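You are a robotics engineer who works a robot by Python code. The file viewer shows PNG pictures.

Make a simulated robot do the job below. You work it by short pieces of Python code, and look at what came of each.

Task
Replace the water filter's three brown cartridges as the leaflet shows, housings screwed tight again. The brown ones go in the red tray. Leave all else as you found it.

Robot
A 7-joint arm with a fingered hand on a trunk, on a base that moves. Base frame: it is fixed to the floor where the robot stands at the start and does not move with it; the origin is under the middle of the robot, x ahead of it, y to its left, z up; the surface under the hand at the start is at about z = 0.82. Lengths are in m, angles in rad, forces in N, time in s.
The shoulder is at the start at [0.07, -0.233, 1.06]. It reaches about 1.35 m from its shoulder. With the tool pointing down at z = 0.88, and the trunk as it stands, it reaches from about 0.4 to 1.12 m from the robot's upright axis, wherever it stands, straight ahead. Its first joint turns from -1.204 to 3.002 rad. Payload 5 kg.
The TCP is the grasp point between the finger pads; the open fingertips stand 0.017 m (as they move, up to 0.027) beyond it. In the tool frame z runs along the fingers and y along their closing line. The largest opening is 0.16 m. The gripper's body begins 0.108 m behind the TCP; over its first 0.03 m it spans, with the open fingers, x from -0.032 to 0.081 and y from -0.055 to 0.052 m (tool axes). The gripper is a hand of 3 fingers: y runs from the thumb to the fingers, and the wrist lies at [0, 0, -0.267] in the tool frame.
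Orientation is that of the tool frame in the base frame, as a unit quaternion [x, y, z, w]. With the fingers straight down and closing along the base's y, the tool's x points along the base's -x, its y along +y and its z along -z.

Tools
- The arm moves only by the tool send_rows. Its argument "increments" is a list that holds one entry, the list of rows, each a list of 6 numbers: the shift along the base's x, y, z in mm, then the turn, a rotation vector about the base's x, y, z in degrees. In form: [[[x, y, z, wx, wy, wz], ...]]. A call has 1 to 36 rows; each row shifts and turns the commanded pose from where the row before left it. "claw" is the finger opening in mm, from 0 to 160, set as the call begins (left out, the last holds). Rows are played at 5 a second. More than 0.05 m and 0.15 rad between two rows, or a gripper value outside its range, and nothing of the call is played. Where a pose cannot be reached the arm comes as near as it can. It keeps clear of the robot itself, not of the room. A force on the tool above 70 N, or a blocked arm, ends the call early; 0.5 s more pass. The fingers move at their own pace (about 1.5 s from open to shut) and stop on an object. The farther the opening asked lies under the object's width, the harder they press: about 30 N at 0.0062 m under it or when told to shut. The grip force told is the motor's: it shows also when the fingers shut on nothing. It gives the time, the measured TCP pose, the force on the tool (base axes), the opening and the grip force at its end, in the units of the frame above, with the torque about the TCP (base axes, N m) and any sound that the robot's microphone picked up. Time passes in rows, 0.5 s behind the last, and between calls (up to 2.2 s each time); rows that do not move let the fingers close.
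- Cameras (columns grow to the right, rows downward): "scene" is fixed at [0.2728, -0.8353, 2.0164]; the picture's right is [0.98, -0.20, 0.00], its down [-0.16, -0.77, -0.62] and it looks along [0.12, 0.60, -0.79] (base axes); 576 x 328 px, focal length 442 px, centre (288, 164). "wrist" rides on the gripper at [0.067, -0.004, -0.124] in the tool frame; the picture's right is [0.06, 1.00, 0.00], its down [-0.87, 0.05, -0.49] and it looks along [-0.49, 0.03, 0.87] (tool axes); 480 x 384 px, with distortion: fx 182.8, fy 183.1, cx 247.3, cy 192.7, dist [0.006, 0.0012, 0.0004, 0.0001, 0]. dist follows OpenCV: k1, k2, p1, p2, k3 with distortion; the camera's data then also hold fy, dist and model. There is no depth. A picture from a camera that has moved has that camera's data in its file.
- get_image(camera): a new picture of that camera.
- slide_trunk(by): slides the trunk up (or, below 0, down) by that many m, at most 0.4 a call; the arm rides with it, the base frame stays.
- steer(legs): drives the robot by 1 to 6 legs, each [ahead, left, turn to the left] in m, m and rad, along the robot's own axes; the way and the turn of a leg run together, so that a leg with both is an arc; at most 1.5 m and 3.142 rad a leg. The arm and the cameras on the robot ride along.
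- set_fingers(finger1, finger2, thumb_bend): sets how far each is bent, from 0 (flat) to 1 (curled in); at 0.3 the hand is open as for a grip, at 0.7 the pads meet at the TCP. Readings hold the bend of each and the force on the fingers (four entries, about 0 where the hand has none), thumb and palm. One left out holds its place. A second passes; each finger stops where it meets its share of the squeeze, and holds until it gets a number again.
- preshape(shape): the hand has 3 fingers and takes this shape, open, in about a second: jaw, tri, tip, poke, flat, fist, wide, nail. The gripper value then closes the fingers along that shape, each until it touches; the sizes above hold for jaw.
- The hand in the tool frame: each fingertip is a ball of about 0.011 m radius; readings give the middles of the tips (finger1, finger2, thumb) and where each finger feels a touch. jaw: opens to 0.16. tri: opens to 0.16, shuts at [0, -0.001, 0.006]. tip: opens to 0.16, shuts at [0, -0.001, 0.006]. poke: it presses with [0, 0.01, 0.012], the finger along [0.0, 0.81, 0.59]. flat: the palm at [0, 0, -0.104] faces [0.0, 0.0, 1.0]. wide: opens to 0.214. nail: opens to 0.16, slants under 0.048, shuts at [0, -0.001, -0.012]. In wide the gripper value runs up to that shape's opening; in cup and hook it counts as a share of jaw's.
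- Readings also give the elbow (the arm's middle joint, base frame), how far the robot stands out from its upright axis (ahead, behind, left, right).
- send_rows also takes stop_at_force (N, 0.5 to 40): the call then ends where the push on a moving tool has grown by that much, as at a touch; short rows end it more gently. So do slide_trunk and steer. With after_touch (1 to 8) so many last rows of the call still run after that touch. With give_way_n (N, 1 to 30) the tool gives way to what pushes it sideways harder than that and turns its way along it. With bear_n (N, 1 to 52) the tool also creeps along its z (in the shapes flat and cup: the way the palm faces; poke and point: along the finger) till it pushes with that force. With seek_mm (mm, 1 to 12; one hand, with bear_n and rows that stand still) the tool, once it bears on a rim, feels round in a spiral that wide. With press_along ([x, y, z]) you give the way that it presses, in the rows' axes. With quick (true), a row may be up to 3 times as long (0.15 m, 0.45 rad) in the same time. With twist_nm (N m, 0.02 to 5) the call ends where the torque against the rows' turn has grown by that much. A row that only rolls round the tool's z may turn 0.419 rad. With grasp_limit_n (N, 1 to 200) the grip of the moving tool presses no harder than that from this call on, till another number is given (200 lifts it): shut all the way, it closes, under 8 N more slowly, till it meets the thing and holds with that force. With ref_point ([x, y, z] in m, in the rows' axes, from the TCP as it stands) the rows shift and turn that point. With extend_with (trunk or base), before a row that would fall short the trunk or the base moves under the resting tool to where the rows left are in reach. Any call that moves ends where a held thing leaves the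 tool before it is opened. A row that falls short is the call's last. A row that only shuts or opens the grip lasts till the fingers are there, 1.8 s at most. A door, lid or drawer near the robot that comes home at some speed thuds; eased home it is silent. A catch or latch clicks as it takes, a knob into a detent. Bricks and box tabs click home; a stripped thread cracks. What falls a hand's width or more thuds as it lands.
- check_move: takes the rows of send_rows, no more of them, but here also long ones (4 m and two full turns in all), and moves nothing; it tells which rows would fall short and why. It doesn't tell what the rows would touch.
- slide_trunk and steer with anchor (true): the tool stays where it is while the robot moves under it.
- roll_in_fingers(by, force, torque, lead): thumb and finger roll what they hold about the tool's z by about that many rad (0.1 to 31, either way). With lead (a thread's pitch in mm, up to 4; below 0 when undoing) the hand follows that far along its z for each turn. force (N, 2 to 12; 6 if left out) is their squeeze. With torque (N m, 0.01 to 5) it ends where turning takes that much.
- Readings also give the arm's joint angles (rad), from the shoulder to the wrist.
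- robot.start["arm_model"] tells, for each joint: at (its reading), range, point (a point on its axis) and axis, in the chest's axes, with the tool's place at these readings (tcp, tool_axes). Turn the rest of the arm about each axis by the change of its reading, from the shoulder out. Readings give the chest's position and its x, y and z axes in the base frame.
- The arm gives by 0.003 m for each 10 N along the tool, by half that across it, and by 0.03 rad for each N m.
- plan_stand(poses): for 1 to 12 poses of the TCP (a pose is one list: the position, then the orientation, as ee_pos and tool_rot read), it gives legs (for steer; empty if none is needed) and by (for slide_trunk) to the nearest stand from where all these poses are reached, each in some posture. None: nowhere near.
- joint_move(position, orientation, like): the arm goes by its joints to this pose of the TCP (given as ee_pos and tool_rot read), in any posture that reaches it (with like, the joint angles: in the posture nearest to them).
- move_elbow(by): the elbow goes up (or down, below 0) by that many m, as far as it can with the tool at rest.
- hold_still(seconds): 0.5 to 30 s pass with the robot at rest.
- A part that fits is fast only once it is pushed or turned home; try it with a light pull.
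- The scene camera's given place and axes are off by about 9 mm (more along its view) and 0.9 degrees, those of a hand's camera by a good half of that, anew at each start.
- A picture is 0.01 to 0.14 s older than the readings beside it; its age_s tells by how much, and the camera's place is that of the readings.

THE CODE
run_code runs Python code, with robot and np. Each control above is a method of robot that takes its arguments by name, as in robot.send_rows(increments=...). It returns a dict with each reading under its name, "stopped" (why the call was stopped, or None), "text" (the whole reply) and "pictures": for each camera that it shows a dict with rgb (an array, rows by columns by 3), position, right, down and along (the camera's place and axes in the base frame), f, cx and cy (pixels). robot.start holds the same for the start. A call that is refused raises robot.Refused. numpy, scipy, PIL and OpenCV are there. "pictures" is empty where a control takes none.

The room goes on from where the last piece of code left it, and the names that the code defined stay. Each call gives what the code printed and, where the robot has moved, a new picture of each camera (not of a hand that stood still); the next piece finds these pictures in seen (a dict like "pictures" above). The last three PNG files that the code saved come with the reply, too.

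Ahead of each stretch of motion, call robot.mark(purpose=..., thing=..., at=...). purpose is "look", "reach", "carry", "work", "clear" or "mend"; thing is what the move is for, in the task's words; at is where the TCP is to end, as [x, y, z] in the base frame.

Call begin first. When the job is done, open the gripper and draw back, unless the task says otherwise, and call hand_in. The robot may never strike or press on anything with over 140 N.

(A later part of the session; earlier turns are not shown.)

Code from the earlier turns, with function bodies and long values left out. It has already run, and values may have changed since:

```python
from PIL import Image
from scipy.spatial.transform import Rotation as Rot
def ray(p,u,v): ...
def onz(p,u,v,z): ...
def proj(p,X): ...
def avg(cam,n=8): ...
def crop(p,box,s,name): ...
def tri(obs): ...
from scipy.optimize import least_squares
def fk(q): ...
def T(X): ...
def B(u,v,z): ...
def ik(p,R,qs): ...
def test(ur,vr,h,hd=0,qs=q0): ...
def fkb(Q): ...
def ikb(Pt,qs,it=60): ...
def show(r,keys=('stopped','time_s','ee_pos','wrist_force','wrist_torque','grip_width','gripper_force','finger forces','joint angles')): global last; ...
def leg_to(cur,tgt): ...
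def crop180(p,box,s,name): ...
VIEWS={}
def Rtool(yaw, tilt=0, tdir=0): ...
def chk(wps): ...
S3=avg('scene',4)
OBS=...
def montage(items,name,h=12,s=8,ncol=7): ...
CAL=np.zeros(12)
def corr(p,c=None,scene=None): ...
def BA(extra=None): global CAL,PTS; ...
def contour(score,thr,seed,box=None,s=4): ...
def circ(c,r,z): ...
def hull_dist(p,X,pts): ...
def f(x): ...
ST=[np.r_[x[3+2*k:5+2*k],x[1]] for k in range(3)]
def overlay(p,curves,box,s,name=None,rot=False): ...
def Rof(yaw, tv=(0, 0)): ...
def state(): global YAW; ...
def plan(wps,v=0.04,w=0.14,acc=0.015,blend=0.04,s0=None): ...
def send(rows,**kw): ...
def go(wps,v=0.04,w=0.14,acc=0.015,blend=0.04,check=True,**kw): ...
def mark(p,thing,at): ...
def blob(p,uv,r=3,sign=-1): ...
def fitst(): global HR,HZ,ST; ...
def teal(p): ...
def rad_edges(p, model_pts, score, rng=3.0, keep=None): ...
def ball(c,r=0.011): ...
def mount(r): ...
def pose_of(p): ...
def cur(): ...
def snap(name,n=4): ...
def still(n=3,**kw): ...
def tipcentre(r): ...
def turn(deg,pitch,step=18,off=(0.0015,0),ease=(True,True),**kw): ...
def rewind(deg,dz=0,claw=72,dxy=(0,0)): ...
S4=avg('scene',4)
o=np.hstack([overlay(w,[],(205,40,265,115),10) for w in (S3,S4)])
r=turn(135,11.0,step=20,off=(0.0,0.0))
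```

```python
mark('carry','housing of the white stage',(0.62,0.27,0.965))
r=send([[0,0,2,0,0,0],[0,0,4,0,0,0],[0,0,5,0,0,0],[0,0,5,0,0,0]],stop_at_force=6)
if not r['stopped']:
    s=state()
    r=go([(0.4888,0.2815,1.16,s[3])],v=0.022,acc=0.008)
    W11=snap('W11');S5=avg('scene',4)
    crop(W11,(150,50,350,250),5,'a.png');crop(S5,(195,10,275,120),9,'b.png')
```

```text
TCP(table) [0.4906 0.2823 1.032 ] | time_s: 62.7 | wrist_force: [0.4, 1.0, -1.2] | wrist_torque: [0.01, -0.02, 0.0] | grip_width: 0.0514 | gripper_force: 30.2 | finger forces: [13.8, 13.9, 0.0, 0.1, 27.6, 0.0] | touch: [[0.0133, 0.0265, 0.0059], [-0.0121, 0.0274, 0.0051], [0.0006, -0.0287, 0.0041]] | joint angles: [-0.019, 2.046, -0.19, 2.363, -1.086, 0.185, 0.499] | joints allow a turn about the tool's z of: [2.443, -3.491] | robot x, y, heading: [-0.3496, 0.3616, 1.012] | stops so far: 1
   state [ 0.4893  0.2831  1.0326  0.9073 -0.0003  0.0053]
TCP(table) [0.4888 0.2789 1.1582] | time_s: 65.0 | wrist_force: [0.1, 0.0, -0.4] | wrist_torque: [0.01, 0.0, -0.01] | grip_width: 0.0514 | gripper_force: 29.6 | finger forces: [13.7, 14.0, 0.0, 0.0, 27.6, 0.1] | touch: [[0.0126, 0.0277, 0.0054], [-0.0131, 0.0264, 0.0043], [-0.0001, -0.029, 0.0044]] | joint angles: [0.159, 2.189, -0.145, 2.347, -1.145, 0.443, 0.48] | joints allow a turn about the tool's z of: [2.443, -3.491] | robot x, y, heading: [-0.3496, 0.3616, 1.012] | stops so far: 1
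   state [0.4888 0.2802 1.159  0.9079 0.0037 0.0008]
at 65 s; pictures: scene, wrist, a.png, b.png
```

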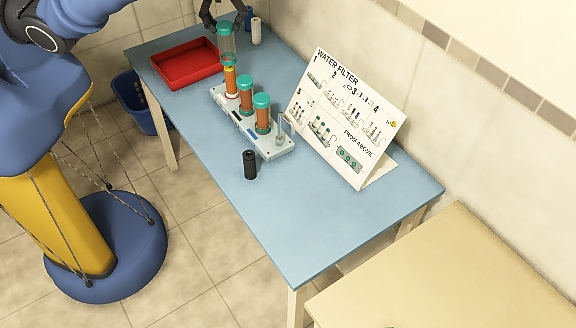

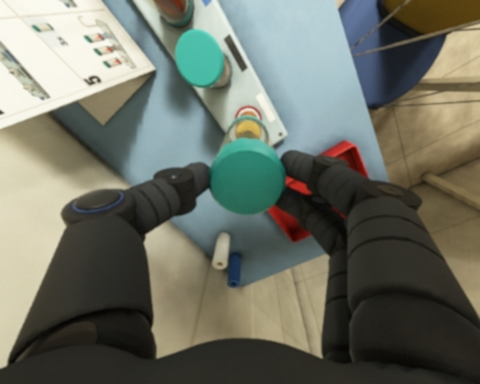

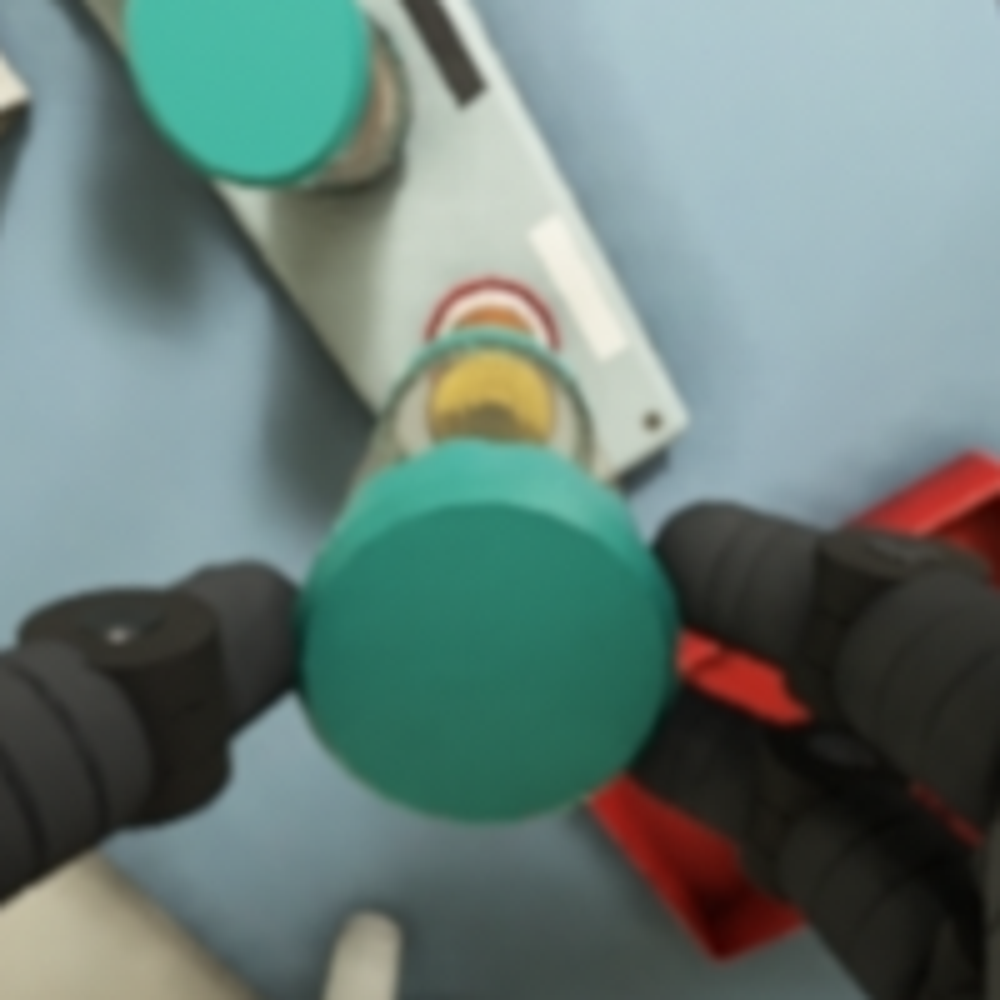

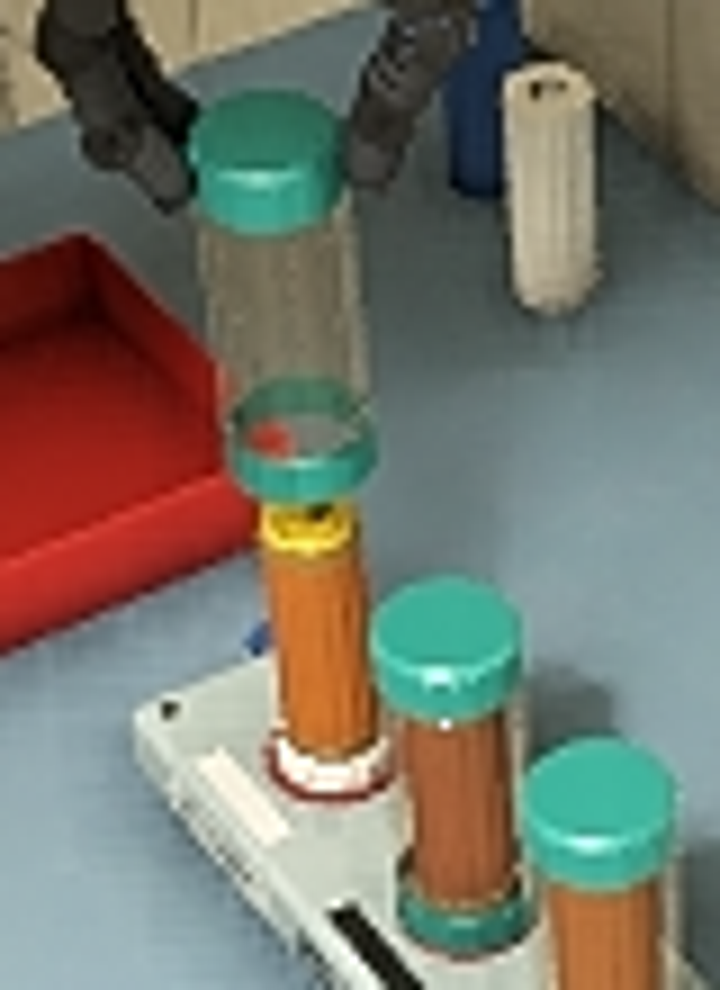

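```python
r=go([(0.52,0.2815,1.165,0.85),(0.635,0.28,1.13,0.7),(0.635,0.28,0.975,0.7)],v=0.035,acc=0.012,blend=0.06)
r=send([[0,0,-4,0,0,0]]*6,stop_at_force=3)
W12=snap('W12');S5=avg('scene',4)
crop(S5,(205,30,305,120),9,'b.png')
```

```text
TCP(table) [0.6336 0.2811 0.9749] | time_s: 67.5 | wrist_force: [0.0, 0.4, -1.3] | wrist_torque: [0.01, -0.03, -0.02] | grip_width: 0.0513 | gripper_force: 30.2 | finger forces: [14.3, 13.5, 0.1, 0.0, 27.4, 0.0] | touch: [[0.0134, 0.0271, 0.0063], [-0.0134, 0.0272, 0.005], [0.0007, -0.0291, 0.0038]] | joint angles: [-0.398, 2.072, -0.017, 2.026, -0.967, 0.216, 0.531] | joints allow a turn about the tool's z of: [2.443, -3.665] | robot x, y, heading: [-0.3496, 0.3616, 1.012] | stops so far: 1
   state [ 0.6343  0.2822  0.977   0.7008  0.001  -0.0006]
TCP(table) [0.6361 0.282  0.9631] | time_s: 69.0 | wrist_force: [0.4, -0.6, 1.0] | wrist_torque: [0.02, 0.01, -0.05] | grip_width: 0.0506 | gripper_force: 30.3 | finger forces: [14.6, 13.1, 0.1, 0.0, 27.9, 0.1] | touch: [[0.0131, 0.0272, 0.0058], [-0.0127, 0.0276, 0.0063], [0.0007, -0.0285, 0.0041]] | joint angles: [-0.424, 2.063, -0.01, 2.019, -0.955, 0.202, 0.529] | joints allow a turn about the tool's z of: [2.443, -3.665] | robot x, y, heading: [-0.3496, 0.3616, 1.012] | stops so far: 1 | stopped in row 5: the force on the tool changed by as much as was asked; the commanded pose now lies on the row's line, as far along as the tool got
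   state [ 0.6343  0.2815  0.9637  0.7025 -0.0003  0.0039]
at 69 s; pictures: scene, wrist, b.png
```

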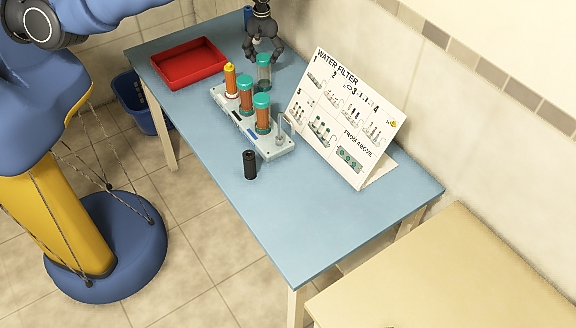

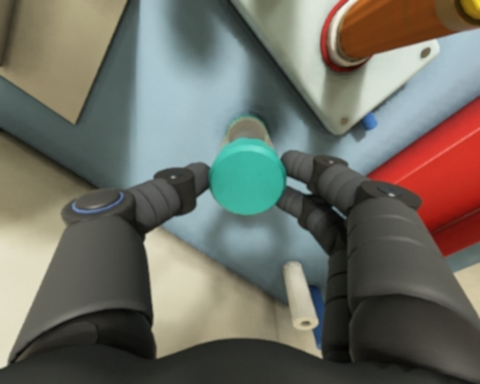

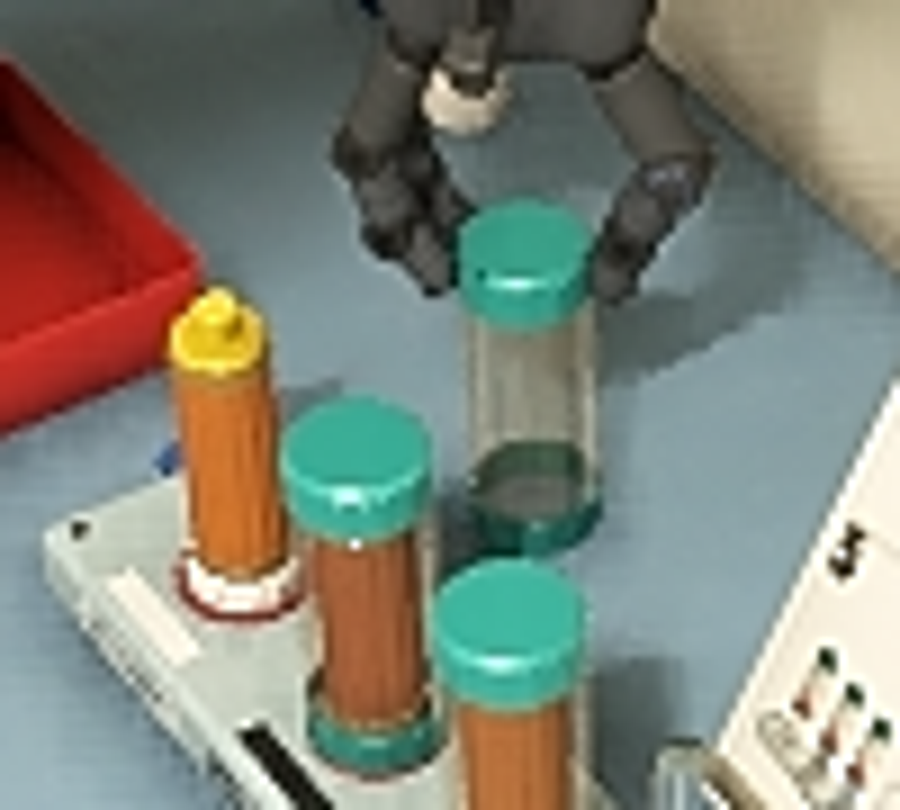

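```python
HP={0:(0.635,0.2815,0.9635,0.7)}
mark('clear','housing of the white stage',(0.635,0.281,1.03))
r=still(1,claw=76)
mark('reach','yellow cap on the brown cartridge',(0.489,0.282,1.045))
r=go([(0.635,0.2815,1.055,0.7),(0.56,0.2815,1.06,0.5),(0.489,0.2815,1.045,0.3)],v=0.035,acc=0.012,blend=0.04)
W13=snap('W13');S5=avg('scene',4)
crop(W13,(170,70,330,230),6,'a.png');crop(S5,(205,30,305,120),9,'b.png')
```

```text
TCP(table) [0.6357 0.2819 0.9632] | time_s: 70.2 | wrist_force: [0.2, 0.1, 0.9] | mean force: [-0.02, -0.22, 0.24] | wrist_torque: [-0.02, -0.03, -0.01] | grip_width: 0.0751 | gripper_force: 0.1 | finger forces: [0.0, 0.0, 0.0, 0.0, 0.1, 0.1] | joint angles: [-0.424, 2.063, -0.01, 2.021, -0.955, 0.201, 0.529] | joints allow a turn about the tool's z of: [2.443, -3.665] | robot x, y, heading: [-0.3496, 0.3616, 1.012] | stops so far: 1
   state [0.6339 0.2816 0.9638 0.7025 0.0004 0.0033]
TCP(table) [0.4905 0.2811 1.0439] | time_s: 72.5 | wrist_force: [-0.1, -0.5, -0.9] | wrist_torque: [0.01, -0.04, 0.02] | grip_width: 0.0753 | gripper_force: 0.2 | finger forces: [0.0, 0.0, 0.0, 0.1, 0.1, 0.1] | joint angles: [-0.009, 2.046, -0.171, 2.365, -1.114, 0.201, 1.11] | joints allow a turn about the tool's z of: [1.92, -4.014] | robot x, y, heading: [-0.3496, 0.3616, 1.012] | stops so far: 1
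   state [ 0.4895  0.2824  1.0439  0.3013  0.0007 -0.005 ]
at 73 s; pictures: scene, wrist, a.png, b.png
```

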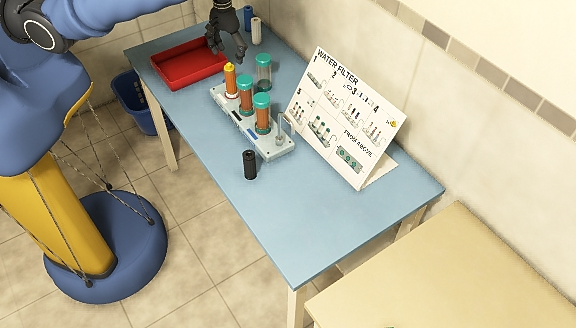

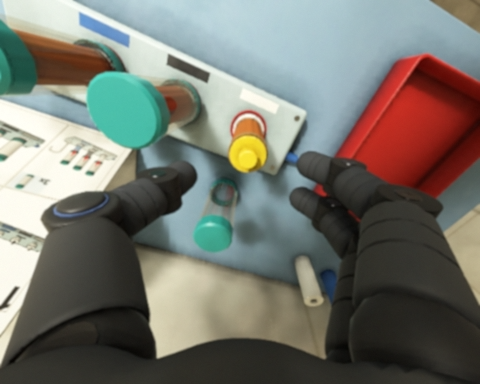

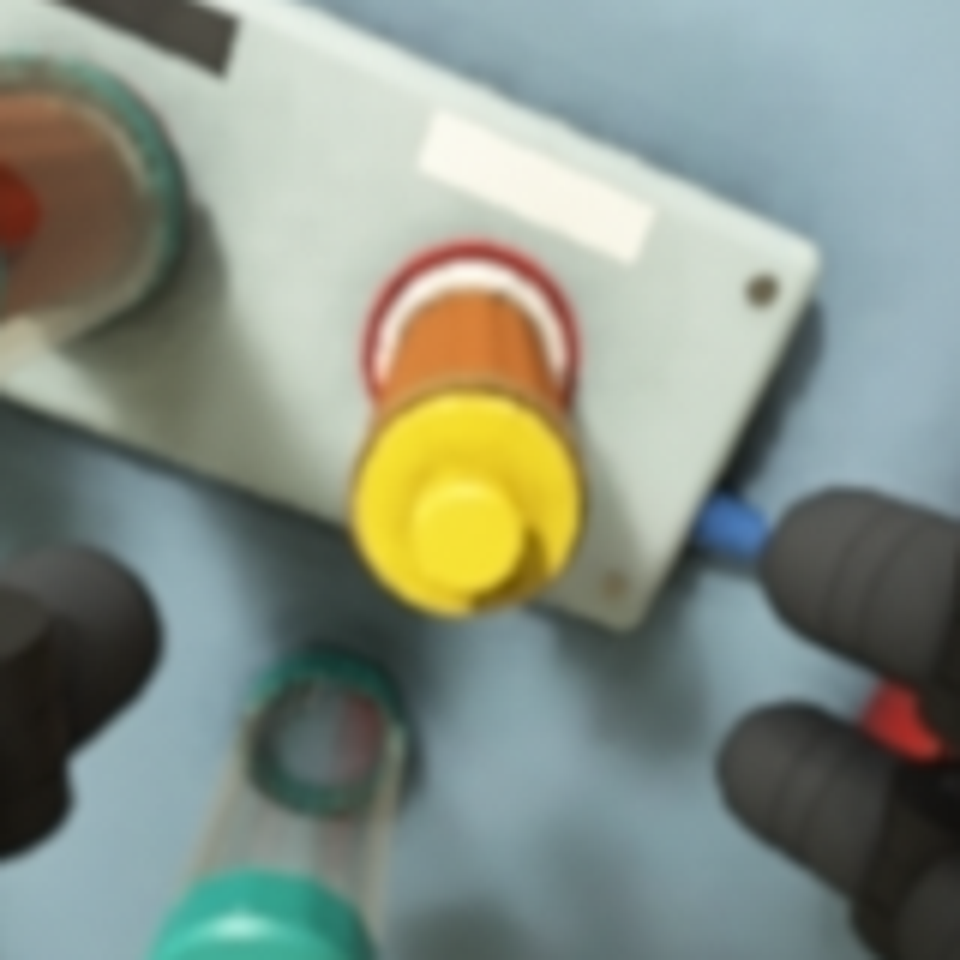

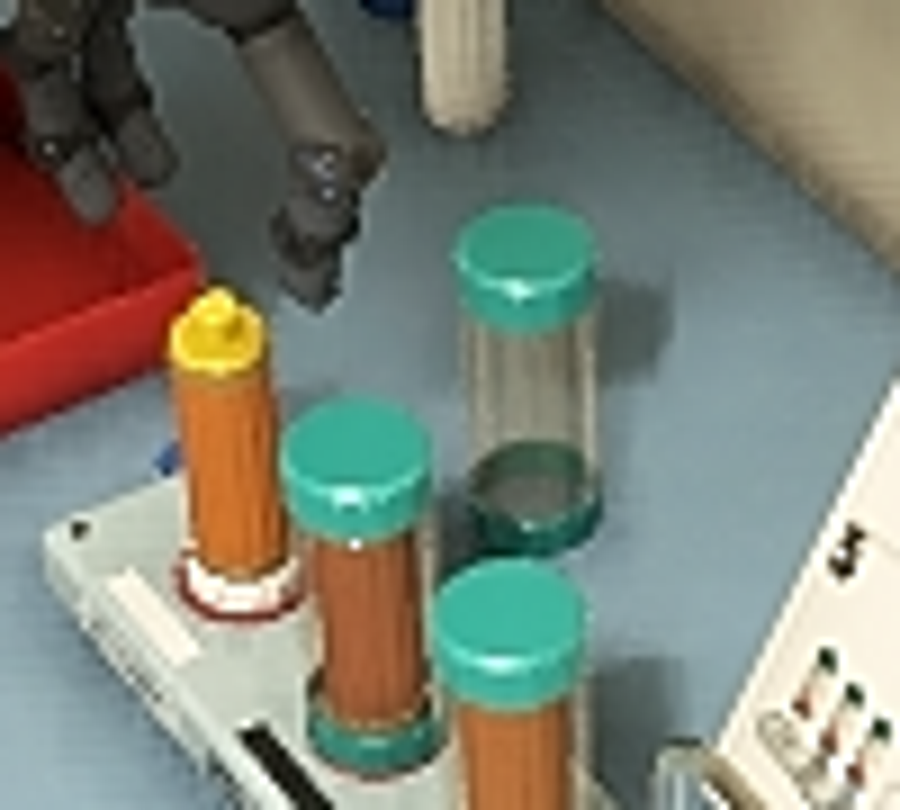

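```python
def corr(p,c=None,dv=None):
    c=CAL if c is None else c
    sc=('dist' not in p)
    d=c[6:12] if sc else c[:6]
    A=np.array([p['right'],p['down'],p['along']],float).T
    uu,ss,vv=np.linalg.svd(A);A=uu@vv
    pos=np.array(p['position'])+A@d[:3];A2=A@Rot.from_rotvec(d[3:]).as_matrix()
    dv=p.get('dv') if dv is None else dv
    if dv is not None and not sc:
        e=pose_of(p)[0];Rv=Rot.from_rotvec(dv[3:]).as_matrix();pos=e+Rv@(pos-e)+dv[:3];A2=Rv@A2
    q=dict(p);q['position']=pos;q['right'],q['down'],q['along']=A2.T
    return q
def addscr(w,keys,r=None):
    out=[]
    for k in keys:
        q=corr(VIEWS[w]);uv=proj(q,PTS[k]);d=np.linalg.norm(PTS[k]-q['position'])
        OBS[k][w]=blob(VIEWS[w],uv,r or int(np.clip(round(1.3/d),2,6)));out.append((k+' '+w,VIEWS[w],OBS[k][w]))
    return out
it=[]
for w,ks in dict(W5=['scrFL','scrBL'],W7=['scrFL'],W8=['scrFL','scrBL'],W9=['scrFL','scrBL'],W11=['scrFL'],W12=['scrFL','scrBL'],W13=['scrFL','scrBL']).items(): it+=addscr(w,ks)
OBS['whT']['W12']=(305,324.5);OBS['whT']['W13']=(313.5,301.5);OBS['whT']['W11']=(219.5,264.5);OBS['blT']['W11']=(233.5,283);OBS['bkT']['W8']=(263,319.5)
OBS['leafBL']['W11']=(156,70.5);OBS['leafBL']['W13']=(137,149);OBS['leafFoot']['W12']=(76.5,122);OBS['leafFoot']['W11']=(103,124.5)
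for k,w in [('whT','W12'),('whT','W13'),('whT','W11'),('blT','W11'),('bkT','W8'),('leafBL','W11'),('leafBL','W13'),('leafFoot','W12'),('leafFoot','W11')]: it.append((k+' '+w,VIEWS[w],OBS[k][w]))
montage(it,'a.png',h=10,s=8,ncol=8)
```

```text
at 73 s; pictures: a.png
```

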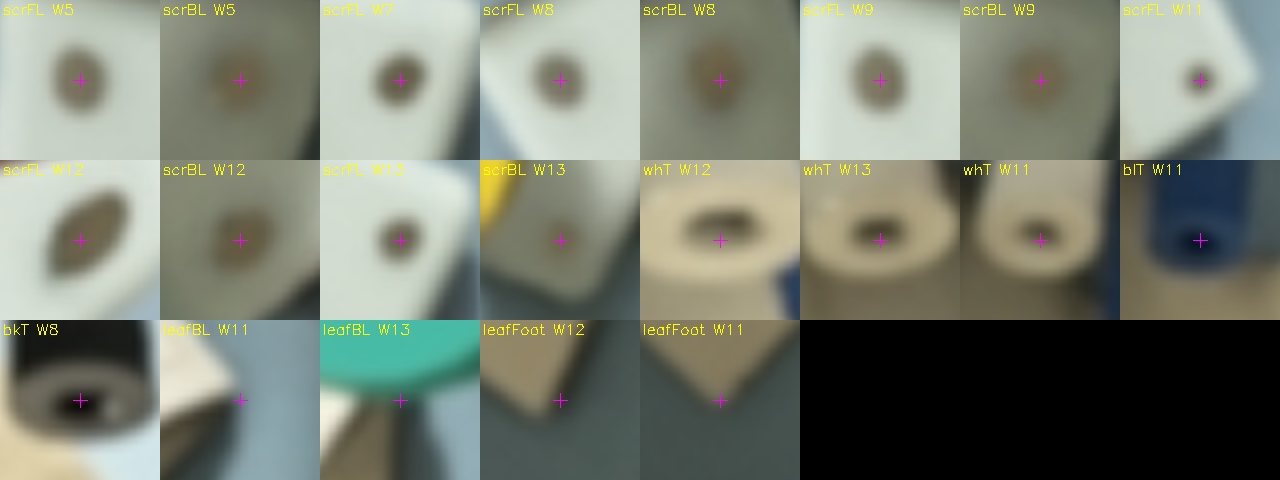

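```python
OBS['scrFL']['W12']=tuple(np.array(OBS['scrFL']['W12'])+[1,-0.7]);OBS['whT']['W12']=(305,323.6);OBS['whT']['W13']=(313.3,300.8);OBS['whT']['W11']=(219.4,263.9);OBS['leafBL']['W11']=(155.5,69);del OBS['leafBL']['W13'];OBS['leafFoot']['W12']=(74,124.5);OBS['leafFoot']['W11']=(103,126)
OBS['tabFR'].pop('W4',None)
def BA(verbose=True):
    global CAL,PTS
    names=list(OBS);ws=sorted({w for k in OBS for w in OBS[k] if w!='S'})
    X0=np.array([tri([(corr(VIEWS[w]),*OBS[k][w]) for w in OBS[k]])[0] for k in names]);nP=3*len(names)
    byw={w:[(i,OBS[k][w],0.3 if k.startswith(('scr','lbl')) else (1.2 if k.startswith('tray') else 0.6)) for i,k in enumerate(names) if w in OBS[k]] for w in ws+['S']}
    def f(x):
        c=x[:12];X=x[12:12+nP].reshape(-1,3);D=x[12+nP:].reshape(-1,6);r=[]
        for j,w in enumerate(ws+['S']):
            q=corr(VIEWS[w],c,D[j] if w!='S' else None);L=byw[w]
            r.append(((proj(q,X[[a[0] for a in L]])-np.array([a[1] for a in L]))/np.array([a[2] for a in L])[:,None]).ravel())
        r.append(c/np.r_[[0.003]*3,[0.006]*3,[0.007]*3,[0.01]*3]);r.append((D/np.r_[[0.0007]*3,[0.002]*3]).ravel())
        return np.concatenate(r)
    s=least_squares(f,np.r_[CAL,X0.ravel(),np.zeros(6*len(ws))],loss='soft_l1',f_scale=2,x_scale=0.01,max_nfev=25)
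    CAL=s.x[:12];PTS=dict(zip(names,s.x[12:12+nP].reshape(-1,3)))
    for j,w in enumerate(ws): VIEWS[w]['dv']=s.x[12+nP+6*j:18+nP+6*j]
    sd=np.sqrt(np.diag(np.linalg.inv(s.jac.T@s.jac)))
    print('cal',CAL,'\nsd',sd[:12],'rms',np.sqrt(np.mean(s.fun**2)))
    if verbose:
        for i,k in enumerate(names): print(k,T(PTS[k]),sd[12+3*i:15+3*i],max(np.abs(proj(corr(VIEWS[w]),PTS[k])-o).max() for w,o in OBS[k].items()).round(1))
BA();x0=x=fitst()
ax=ST[0]
cv=[circ(ax,0.0175,0.981),circ(ax,0.008,0.996),circ(ax,0.0275,0.860),circ(ax,0.018,0.875)]
overlay(W13,cv,(210,100,290,185),10,'a.png');overlay(S5,cv,(215,55,250,105),18,'b.png');
```

```text
cal [ 0.0011  0.0047  0.0022 -0.0077 -0.0005 -0.002   0.0039 -0.0046  0.0035
  0.0081  0.0113  0.0055] 
sd [0.0008 0.0018 0.0029 0.0023 0.002  0.0023 0.0051 0.0049 0.0048 0.0033
 0.0033 0.0035] rms 0.49132369134291903
scrFR [ 0.4384 -0.042   0.8553] [0.0009 0.0008 0.0036] 0.3
scrBR [ 0.5281 -0.0436  0.8553] [0.0009 0.0009 0.0036] 0.3
scrFL [0.4445 0.3476 0.8572] [0.0005 0.0004 0.0035] 0.3
lblB [0.4398 0.0624 0.8561] [0.0008 0.0008 0.0036] 0.1
lblK [0.4416 0.173  0.8554] [0.0006 0.0007 0.0035] 0.4
lblW [0.4436 0.2834 0.8553] [0.0007 0.0012 0.0039] 0.2
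leafBL [0.5943 0.0952 0.8225] [0.0012 0.001  0.0041] 0.7
leafBR [ 0.6033 -0.325   0.8218] [0.0019 0.0016 0.0041] 0.3
leafTL [0.7439 0.0974 1.0827] [0.0025 0.0015 0.0042] 0.0
leafTR [ 0.7525 -0.322   1.0818] [0.0032 0.0019 0.0044] 0.1
leafFoot [0.7821 0.1021 0.8268] [0.004  0.0012 0.006 ] 0.9
trayA [0.5741 0.4697 0.8081] [0.0027 0.0067 0.0176] 0.7
trayB [0.3171 0.4597 0.8692] [0.003  0.0022 0.0065] 1.6
trayC [0.3192 0.645  0.8792] [0.0043 0.0045 0.0075] 0.8
trayD [0.5716 0.6509 0.8721] [0.0032 0.009  0.0117] 0.2
whT [0.768  0.5461 0.9311] [0.0013 0.0026 0.0039] 0.6
blT [0.788  0.6406 0.9324] [0.0023 0.0065 0.0066] 0.5
bkT [ 0.3505 -0.064   0.927 ] [0.0011 0.0013 0.0035] 0.4
tabFR [ 0.2362 -0.4732  0.8127] [0.002  0.002  0.0046] 0.2
tabFL [0.2603 0.8255 0.8207] [0.0035 0.0039 0.0059] 0.1
scrBL [0.5346 0.3459 0.8566] [0.0004 0.0004 0.0036] 0.4
[0.0281 1.0064 0.0214] 0.5649521975924015
[0.4882 0.2811 1.0064]
[0.4863 0.172  1.0064]
[0.4849 0.062  1.0064]
at 73 s; pictures: a.png, b.png
```

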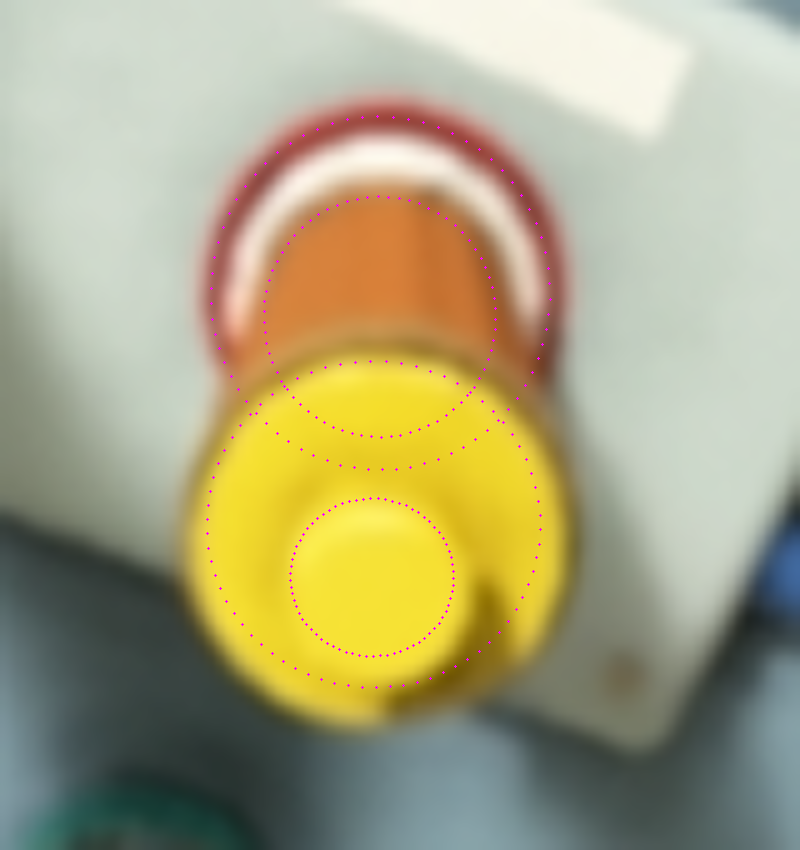

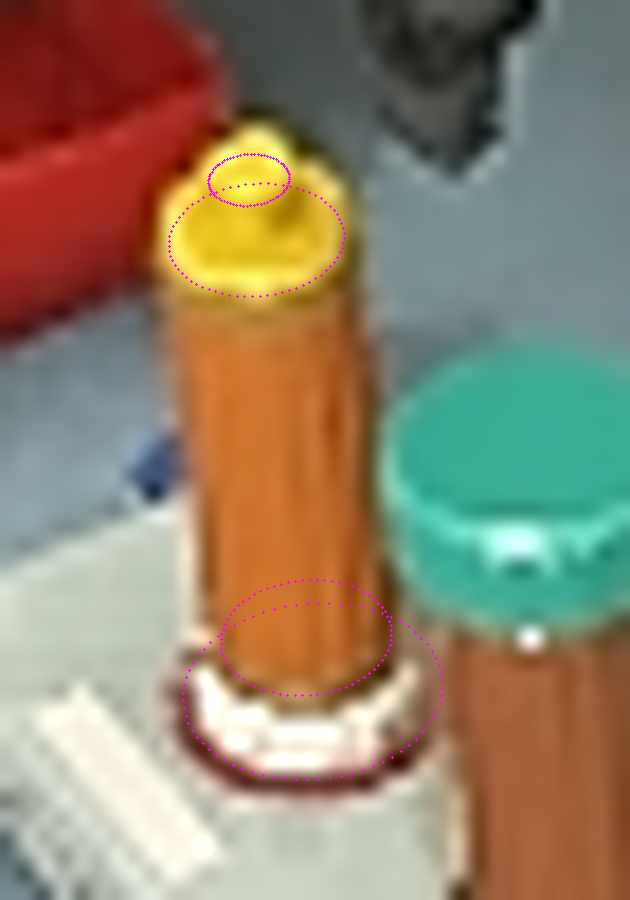

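```python
AXS=[np.array([0.4886,0.2815]),np.array([0.4867,0.172]),np.array([0.4850,0.062])]
def tcp_for(c,yaw,off):
    # TCP (u,v) so that the point c lies at tool (x,y)=off
    x=np.array([-np.cos(yaw),-np.sin(yaw)]);y=np.array([-np.sin(yaw),np.cos(yaw)])
    return np.array(c[:2])-off[0]*x-off[1]*y
_state1=state
def state():
    # mean of the two independent noisy readings
    s=_state1();s[:3]=(s[:3]+T(last['ee_pos']))/2;return s
t=tcp_for(AXS[0],0.3,(0,0.003))
r=go([(t[0],t[1],1.02,0.3),(t[0],t[1],1.001,0.3)],v=0.015,acc=0.006,check=False,claw=34)
W14=snap('W14')
r=still(1,claw=0,grasp_limit_n=12);print(r['fingertips'],tipcentre(r))
W15=snap('W15')
o=np.hstack([overlay(w,[],(190,110,310,230),6) for w in (W14,W15)]);Image.fromarray(o).save('a.png')
```

```text
TCP(table) [0.4893 0.2773 1.0003] | time_s: 74.2 | wrist_force: [-0.1, 0.6, 0.3] | wrist_torque: [0.03, -0.05, 0.0] | grip_width: 0.0348 | gripper_force: 0.0 | finger forces: [0.1, 0.0, 0.1, 0.1, 0.0, 0.1] | joint angles: [-0.056, 1.99, -0.201, 2.354, -1.098, 0.119, 1.098] | joints allow a turn about the tool's z of: [1.92, -4.014] | robot x, y, heading: [-0.3496, 0.3616, 1.012] | stops so far: 1
   state [ 0.4897  0.2768  1.0007  0.2953 -0.0042  0.0003]
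TCP(table) [0.4898 0.2788 1.0019] | time_s: 75.5 | wrist_force: [-0.5, -0.1, 2.0] | mean force: [-0.19, -0.1, 1.0] | wrist_torque: [-0.03, -0.02, 0.02] | grip_width: 0.0181 | gripper_force: 0.0 | finger forces: [1.0, 0.7, 0.1, 0.0, 2.7, 0.0] | touch: [[0.011, 0.0193, 0.0161], [-0.0113, 0.0173, 0.0135], [-0.0011, -0.0138, 0.0137]] | joint angles: [-0.054, 1.99, -0.201, 2.354, -1.098, 0.12, 1.096] | joints allow a turn about the tool's z of: [1.92, -4.014] | robot x, y, heading: [-0.3496, 0.3616, 1.012] | stops so far: 1
   state [ 0.4905  0.2782  1.0022  0.2941 -0.0029  0.0018]
[[0.0156, 0.0234, 0.0065], [-0.0148, 0.0225, 0.0059], [-0.0006, -0.0184, 0.0049]] (array([0.0009, 0.005 ]), np.float64(0.02349612089324255))
at 75 s; pictures: scene, wrist, a.png
```

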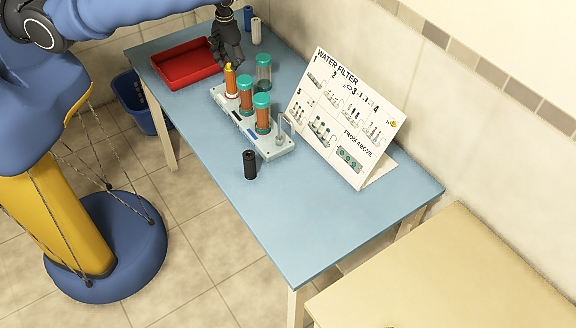

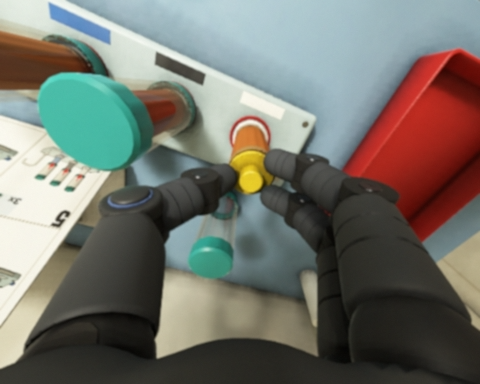

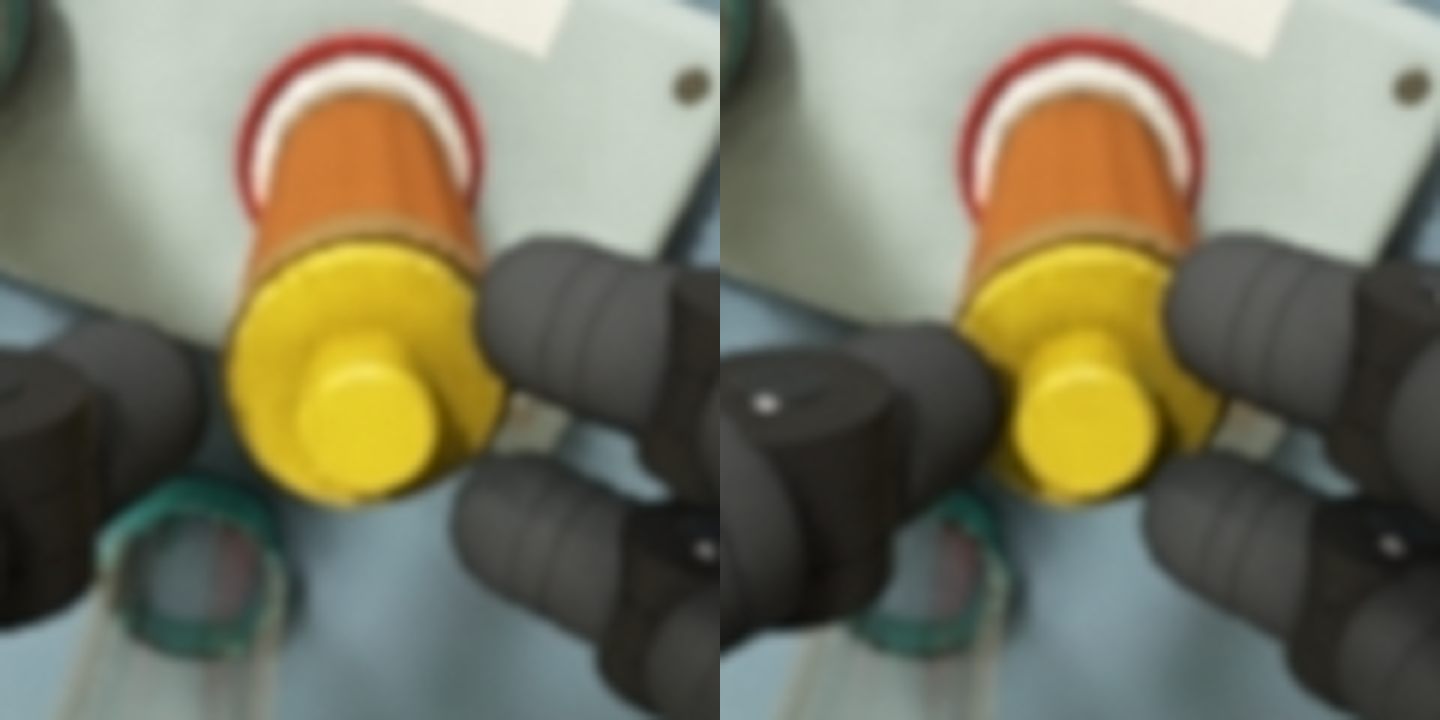

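```python
r=send([[0,0,1.2,0,0,0],[0,0,0.8,0,0,0]]+[[0]*6]*4,claw=0,grasp_limit_n=12);print(r['fingertips'],tipcentre(r))
W15=snap('W15')
o=np.hstack([overlay(w,[],(190,110,310,230),6) for w in (W14,W15)]);Image.fromarray(o).save('a.png')
```

```text
TCP(table) [0.4896 0.2767 1.0035] | time_s: 76.8 | wrist_force: [0.1, -0.1, 1.0] | mean force: [-0.4, -0.25, 1.56] | wrist_torque: [0.03, 0.03, 0.0] | grip_width: 0.0135 | gripper_force: 12.2 | finger forces: [7.2, 6.5, 0.0, 0.1, 15.7, 0.0] | touch: [[0.0084, 0.0223, 0.0197], [-0.0091, 0.0232, 0.0194], [-0.0008, -0.0064, 0.0089]] | joint angles: [-0.051, 1.991, -0.201, 2.353, -1.098, 0.126, 1.096] | joints allow a turn about the tool's z of: [1.92, -4.014] | robot x, y, heading: [-0.3496, 0.3616, 1.012] | stops so far: 1
   state [ 0.4902  0.2768  1.0038  0.2946 -0.0034  0.0033]
[[0.015, 0.0235, 0.0071], [-0.0135, 0.0242, 0.0074], [-0.0003, -0.0123, 0.0045]] (array([0.0004, 0.0086]), np.float64(0.020891854561626757))
at 77 s; pictures: scene, wrist, a.png
```

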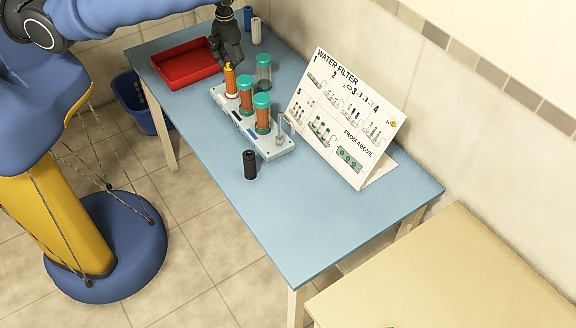

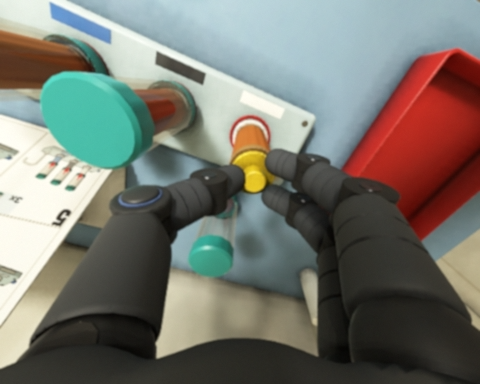

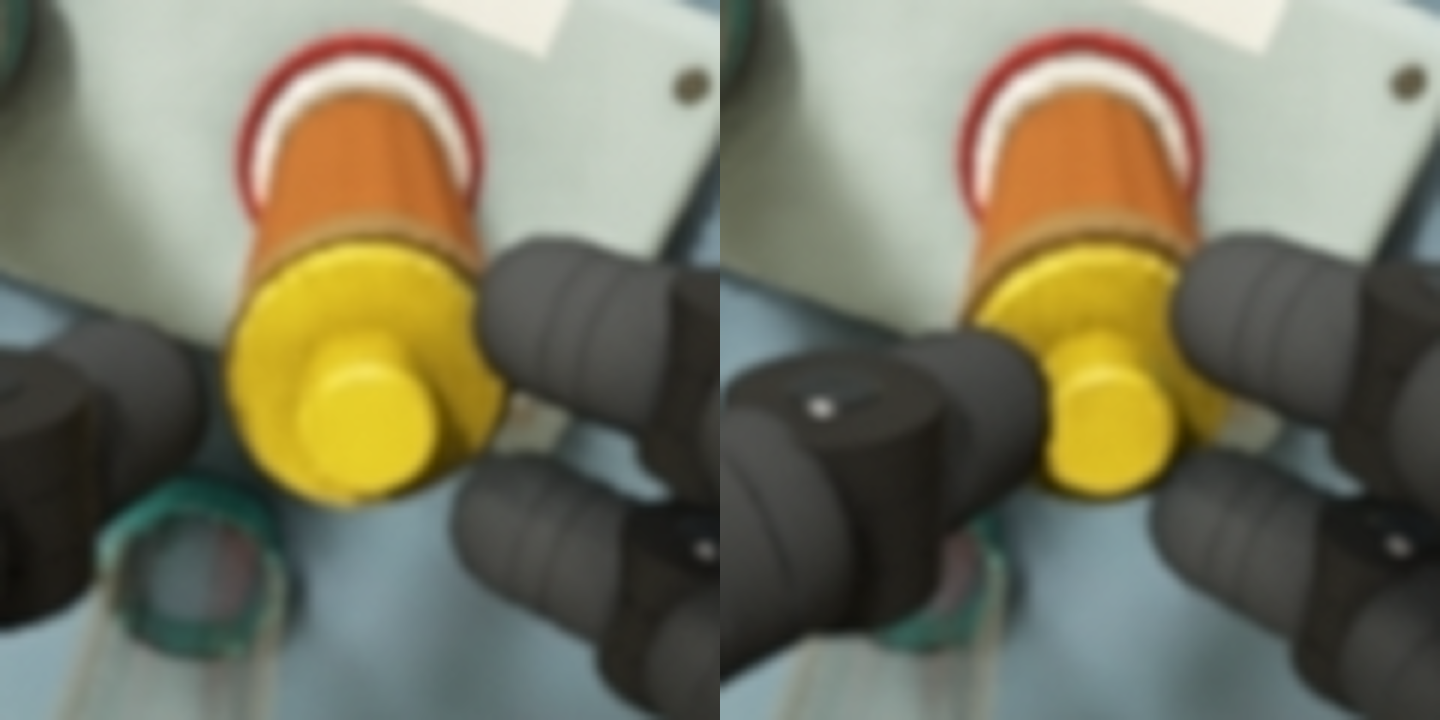

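```python
mark('mend','yellow cap on the brown cartridge',(0.49,0.278,1.0065))
d=B(-0.0003,0.0012,0.003)*1000
r=send([[0]*6,[0]*6,list(d/2)+[0,0,0],list(d/2)+[0,0,0]],claw=27);print(r['fingertips'])
W16=snap('W16');S6=avg('scene',4)
o=np.hstack([overlay(w,[],(190,110,310,230),6) for w in (W14,W16)]);Image.fromarray(o).save('a.png')
o=np.hstack([overlay(w,[],(210,45,250,105),14) for w in (S5,S6)]);Image.fromarray(o).save('b.png')
```

```text
TCP(table) [0.4891 0.2789 1.0068] | time_s: 78.6 | wrist_force: [0.5, -0.2, 0.0] | wrist_torque: [-0.01, 0.04, -0.02] | grip_width: 0.028 | gripper_force: 0.0 | finger forces: [0.0, 0.1, 0.0, 0.0, 0.1, 0.0] | joint angles: [-0.052, 1.995, -0.192, 2.356, -1.1, 0.129, 1.103] | joints allow a turn about the tool's z of: [1.92, -4.014] | robot x, y, heading: [-0.3496, 0.3616, 1.012] | stops so far: 1
   state [ 0.4891  0.2785  1.0064  0.2937 -0.0027  0.0011]
[[0.016, 0.0239, 0.0061], [-0.015, 0.0241, 0.0061], [0.0, -0.0263, 0.0055]]
at 79 s; pictures: scene, wrist, a.png, b.png
```

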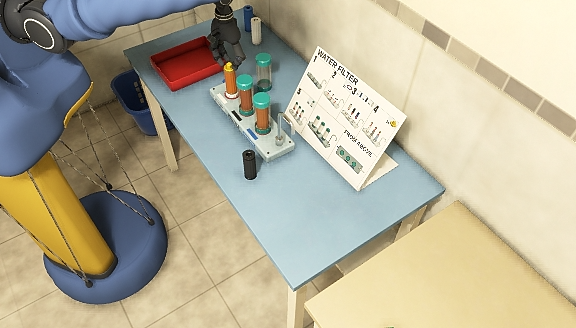

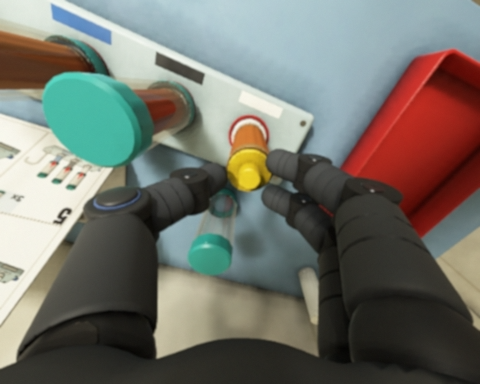

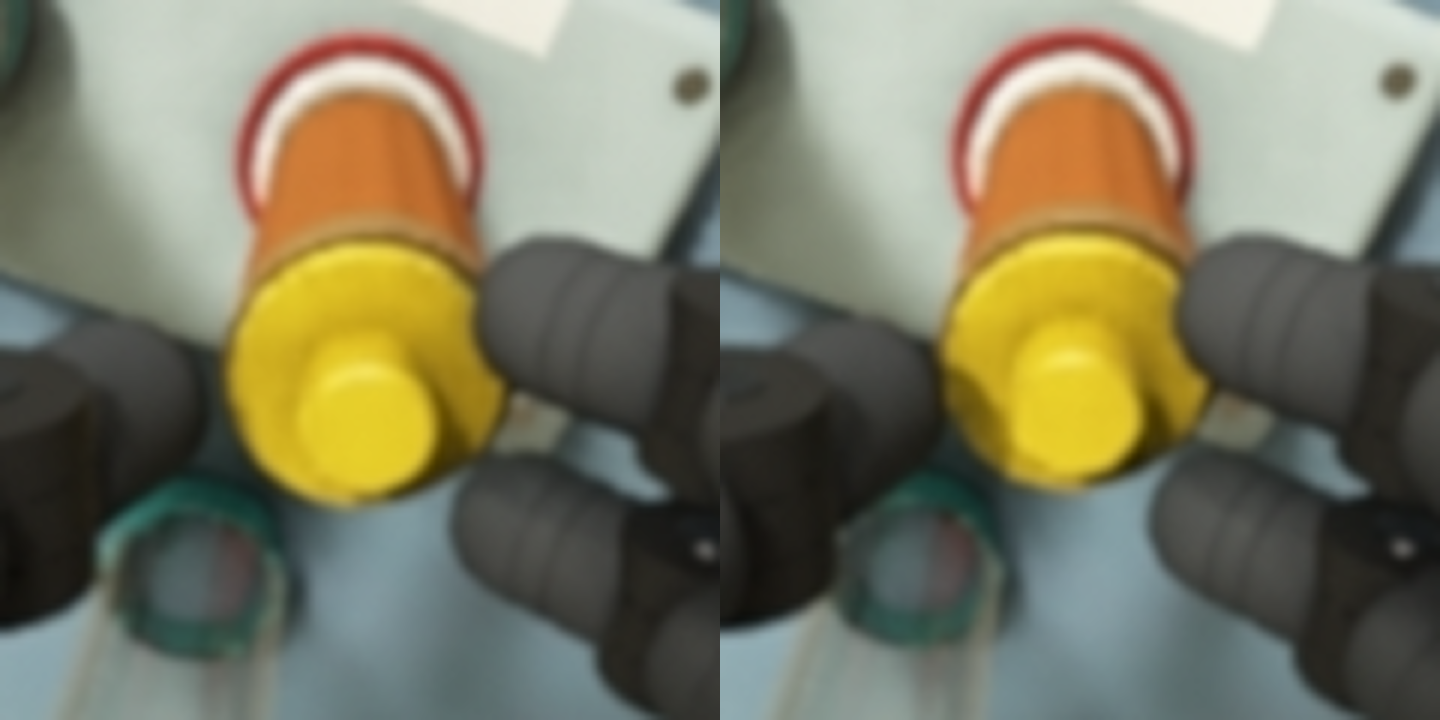

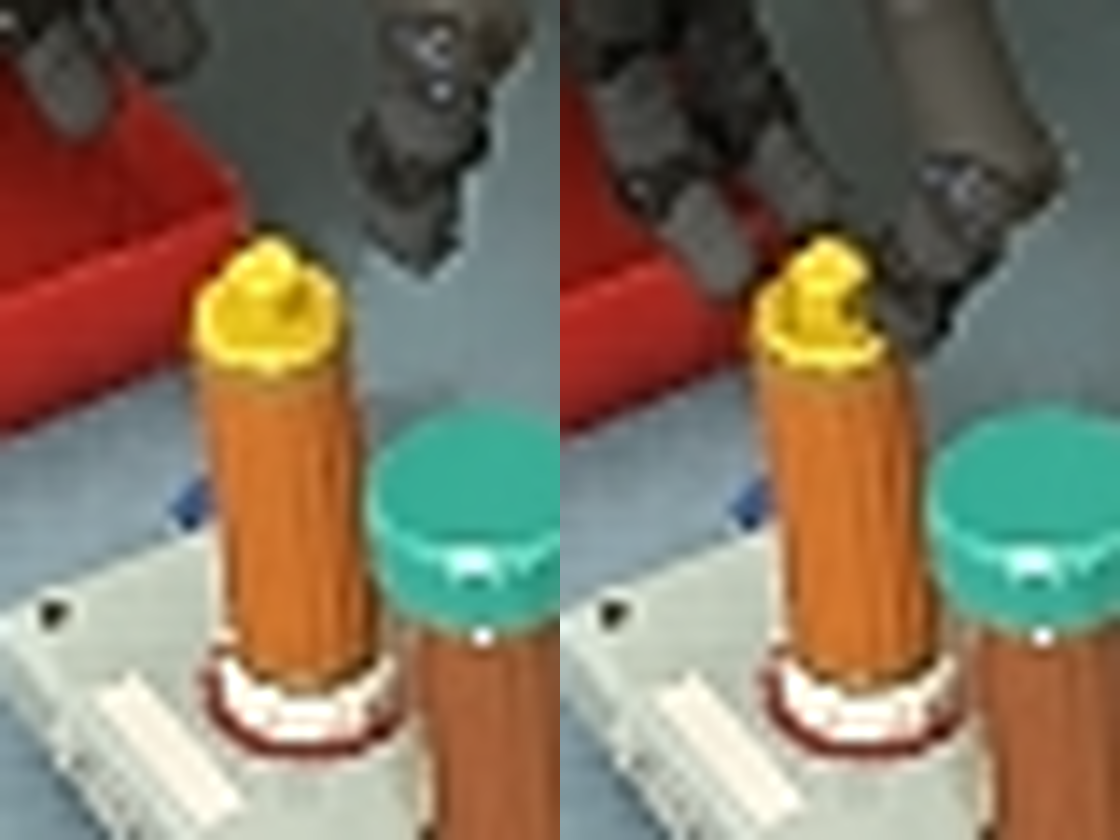

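```python
r=still(7,claw=0,grasp_limit_n=15);print(r['fingertips'],tipcentre(r))
W17=snap('W17')
o=np.hstack([overlay(w,[],(190,110,310,230),6) for w in (W16,W17)]);Image.fromarray(o).save('a.png')
```

```text
TCP(table) [0.4892 0.2788 1.0067] | time_s: 81.2 | wrist_force: [0.1, 0.6, -0.6] | mean force: [0.13, 0.15, 0.06] | wrist_torque: [-0.03, 0.01, -0.04] | grip_width: 0.0047 | gripper_force: 13.7 | finger forces: [6.2, 5.6, 0.0, 0.1, 11.4, 0.0] | touch: [[0.008, 0.0083, 0.0053], [-0.009, 0.009, 0.0049], [-0.0006, -0.0033, 0.006]] | joint angles: [-0.052, 1.995, -0.192, 2.356, -1.1, 0.129, 1.103] | joints allow a turn about the tool's z of: [1.92, -4.014] | robot x, y, heading: [-0.3496, 0.3616, 1.012] | stops so far: 1
   state [ 0.4892  0.2785  1.0063  0.2939 -0.0028  0.0012]
[[0.015, 0.0121, 0.0063], [-0.0151, 0.014, 0.0058], [0.001, -0.0128, 0.0031]] (array([-0.0006,  0.0045]), np.float64(0.017353334294126208))
at 81 s; pictures: scene, wrist, a.png
```

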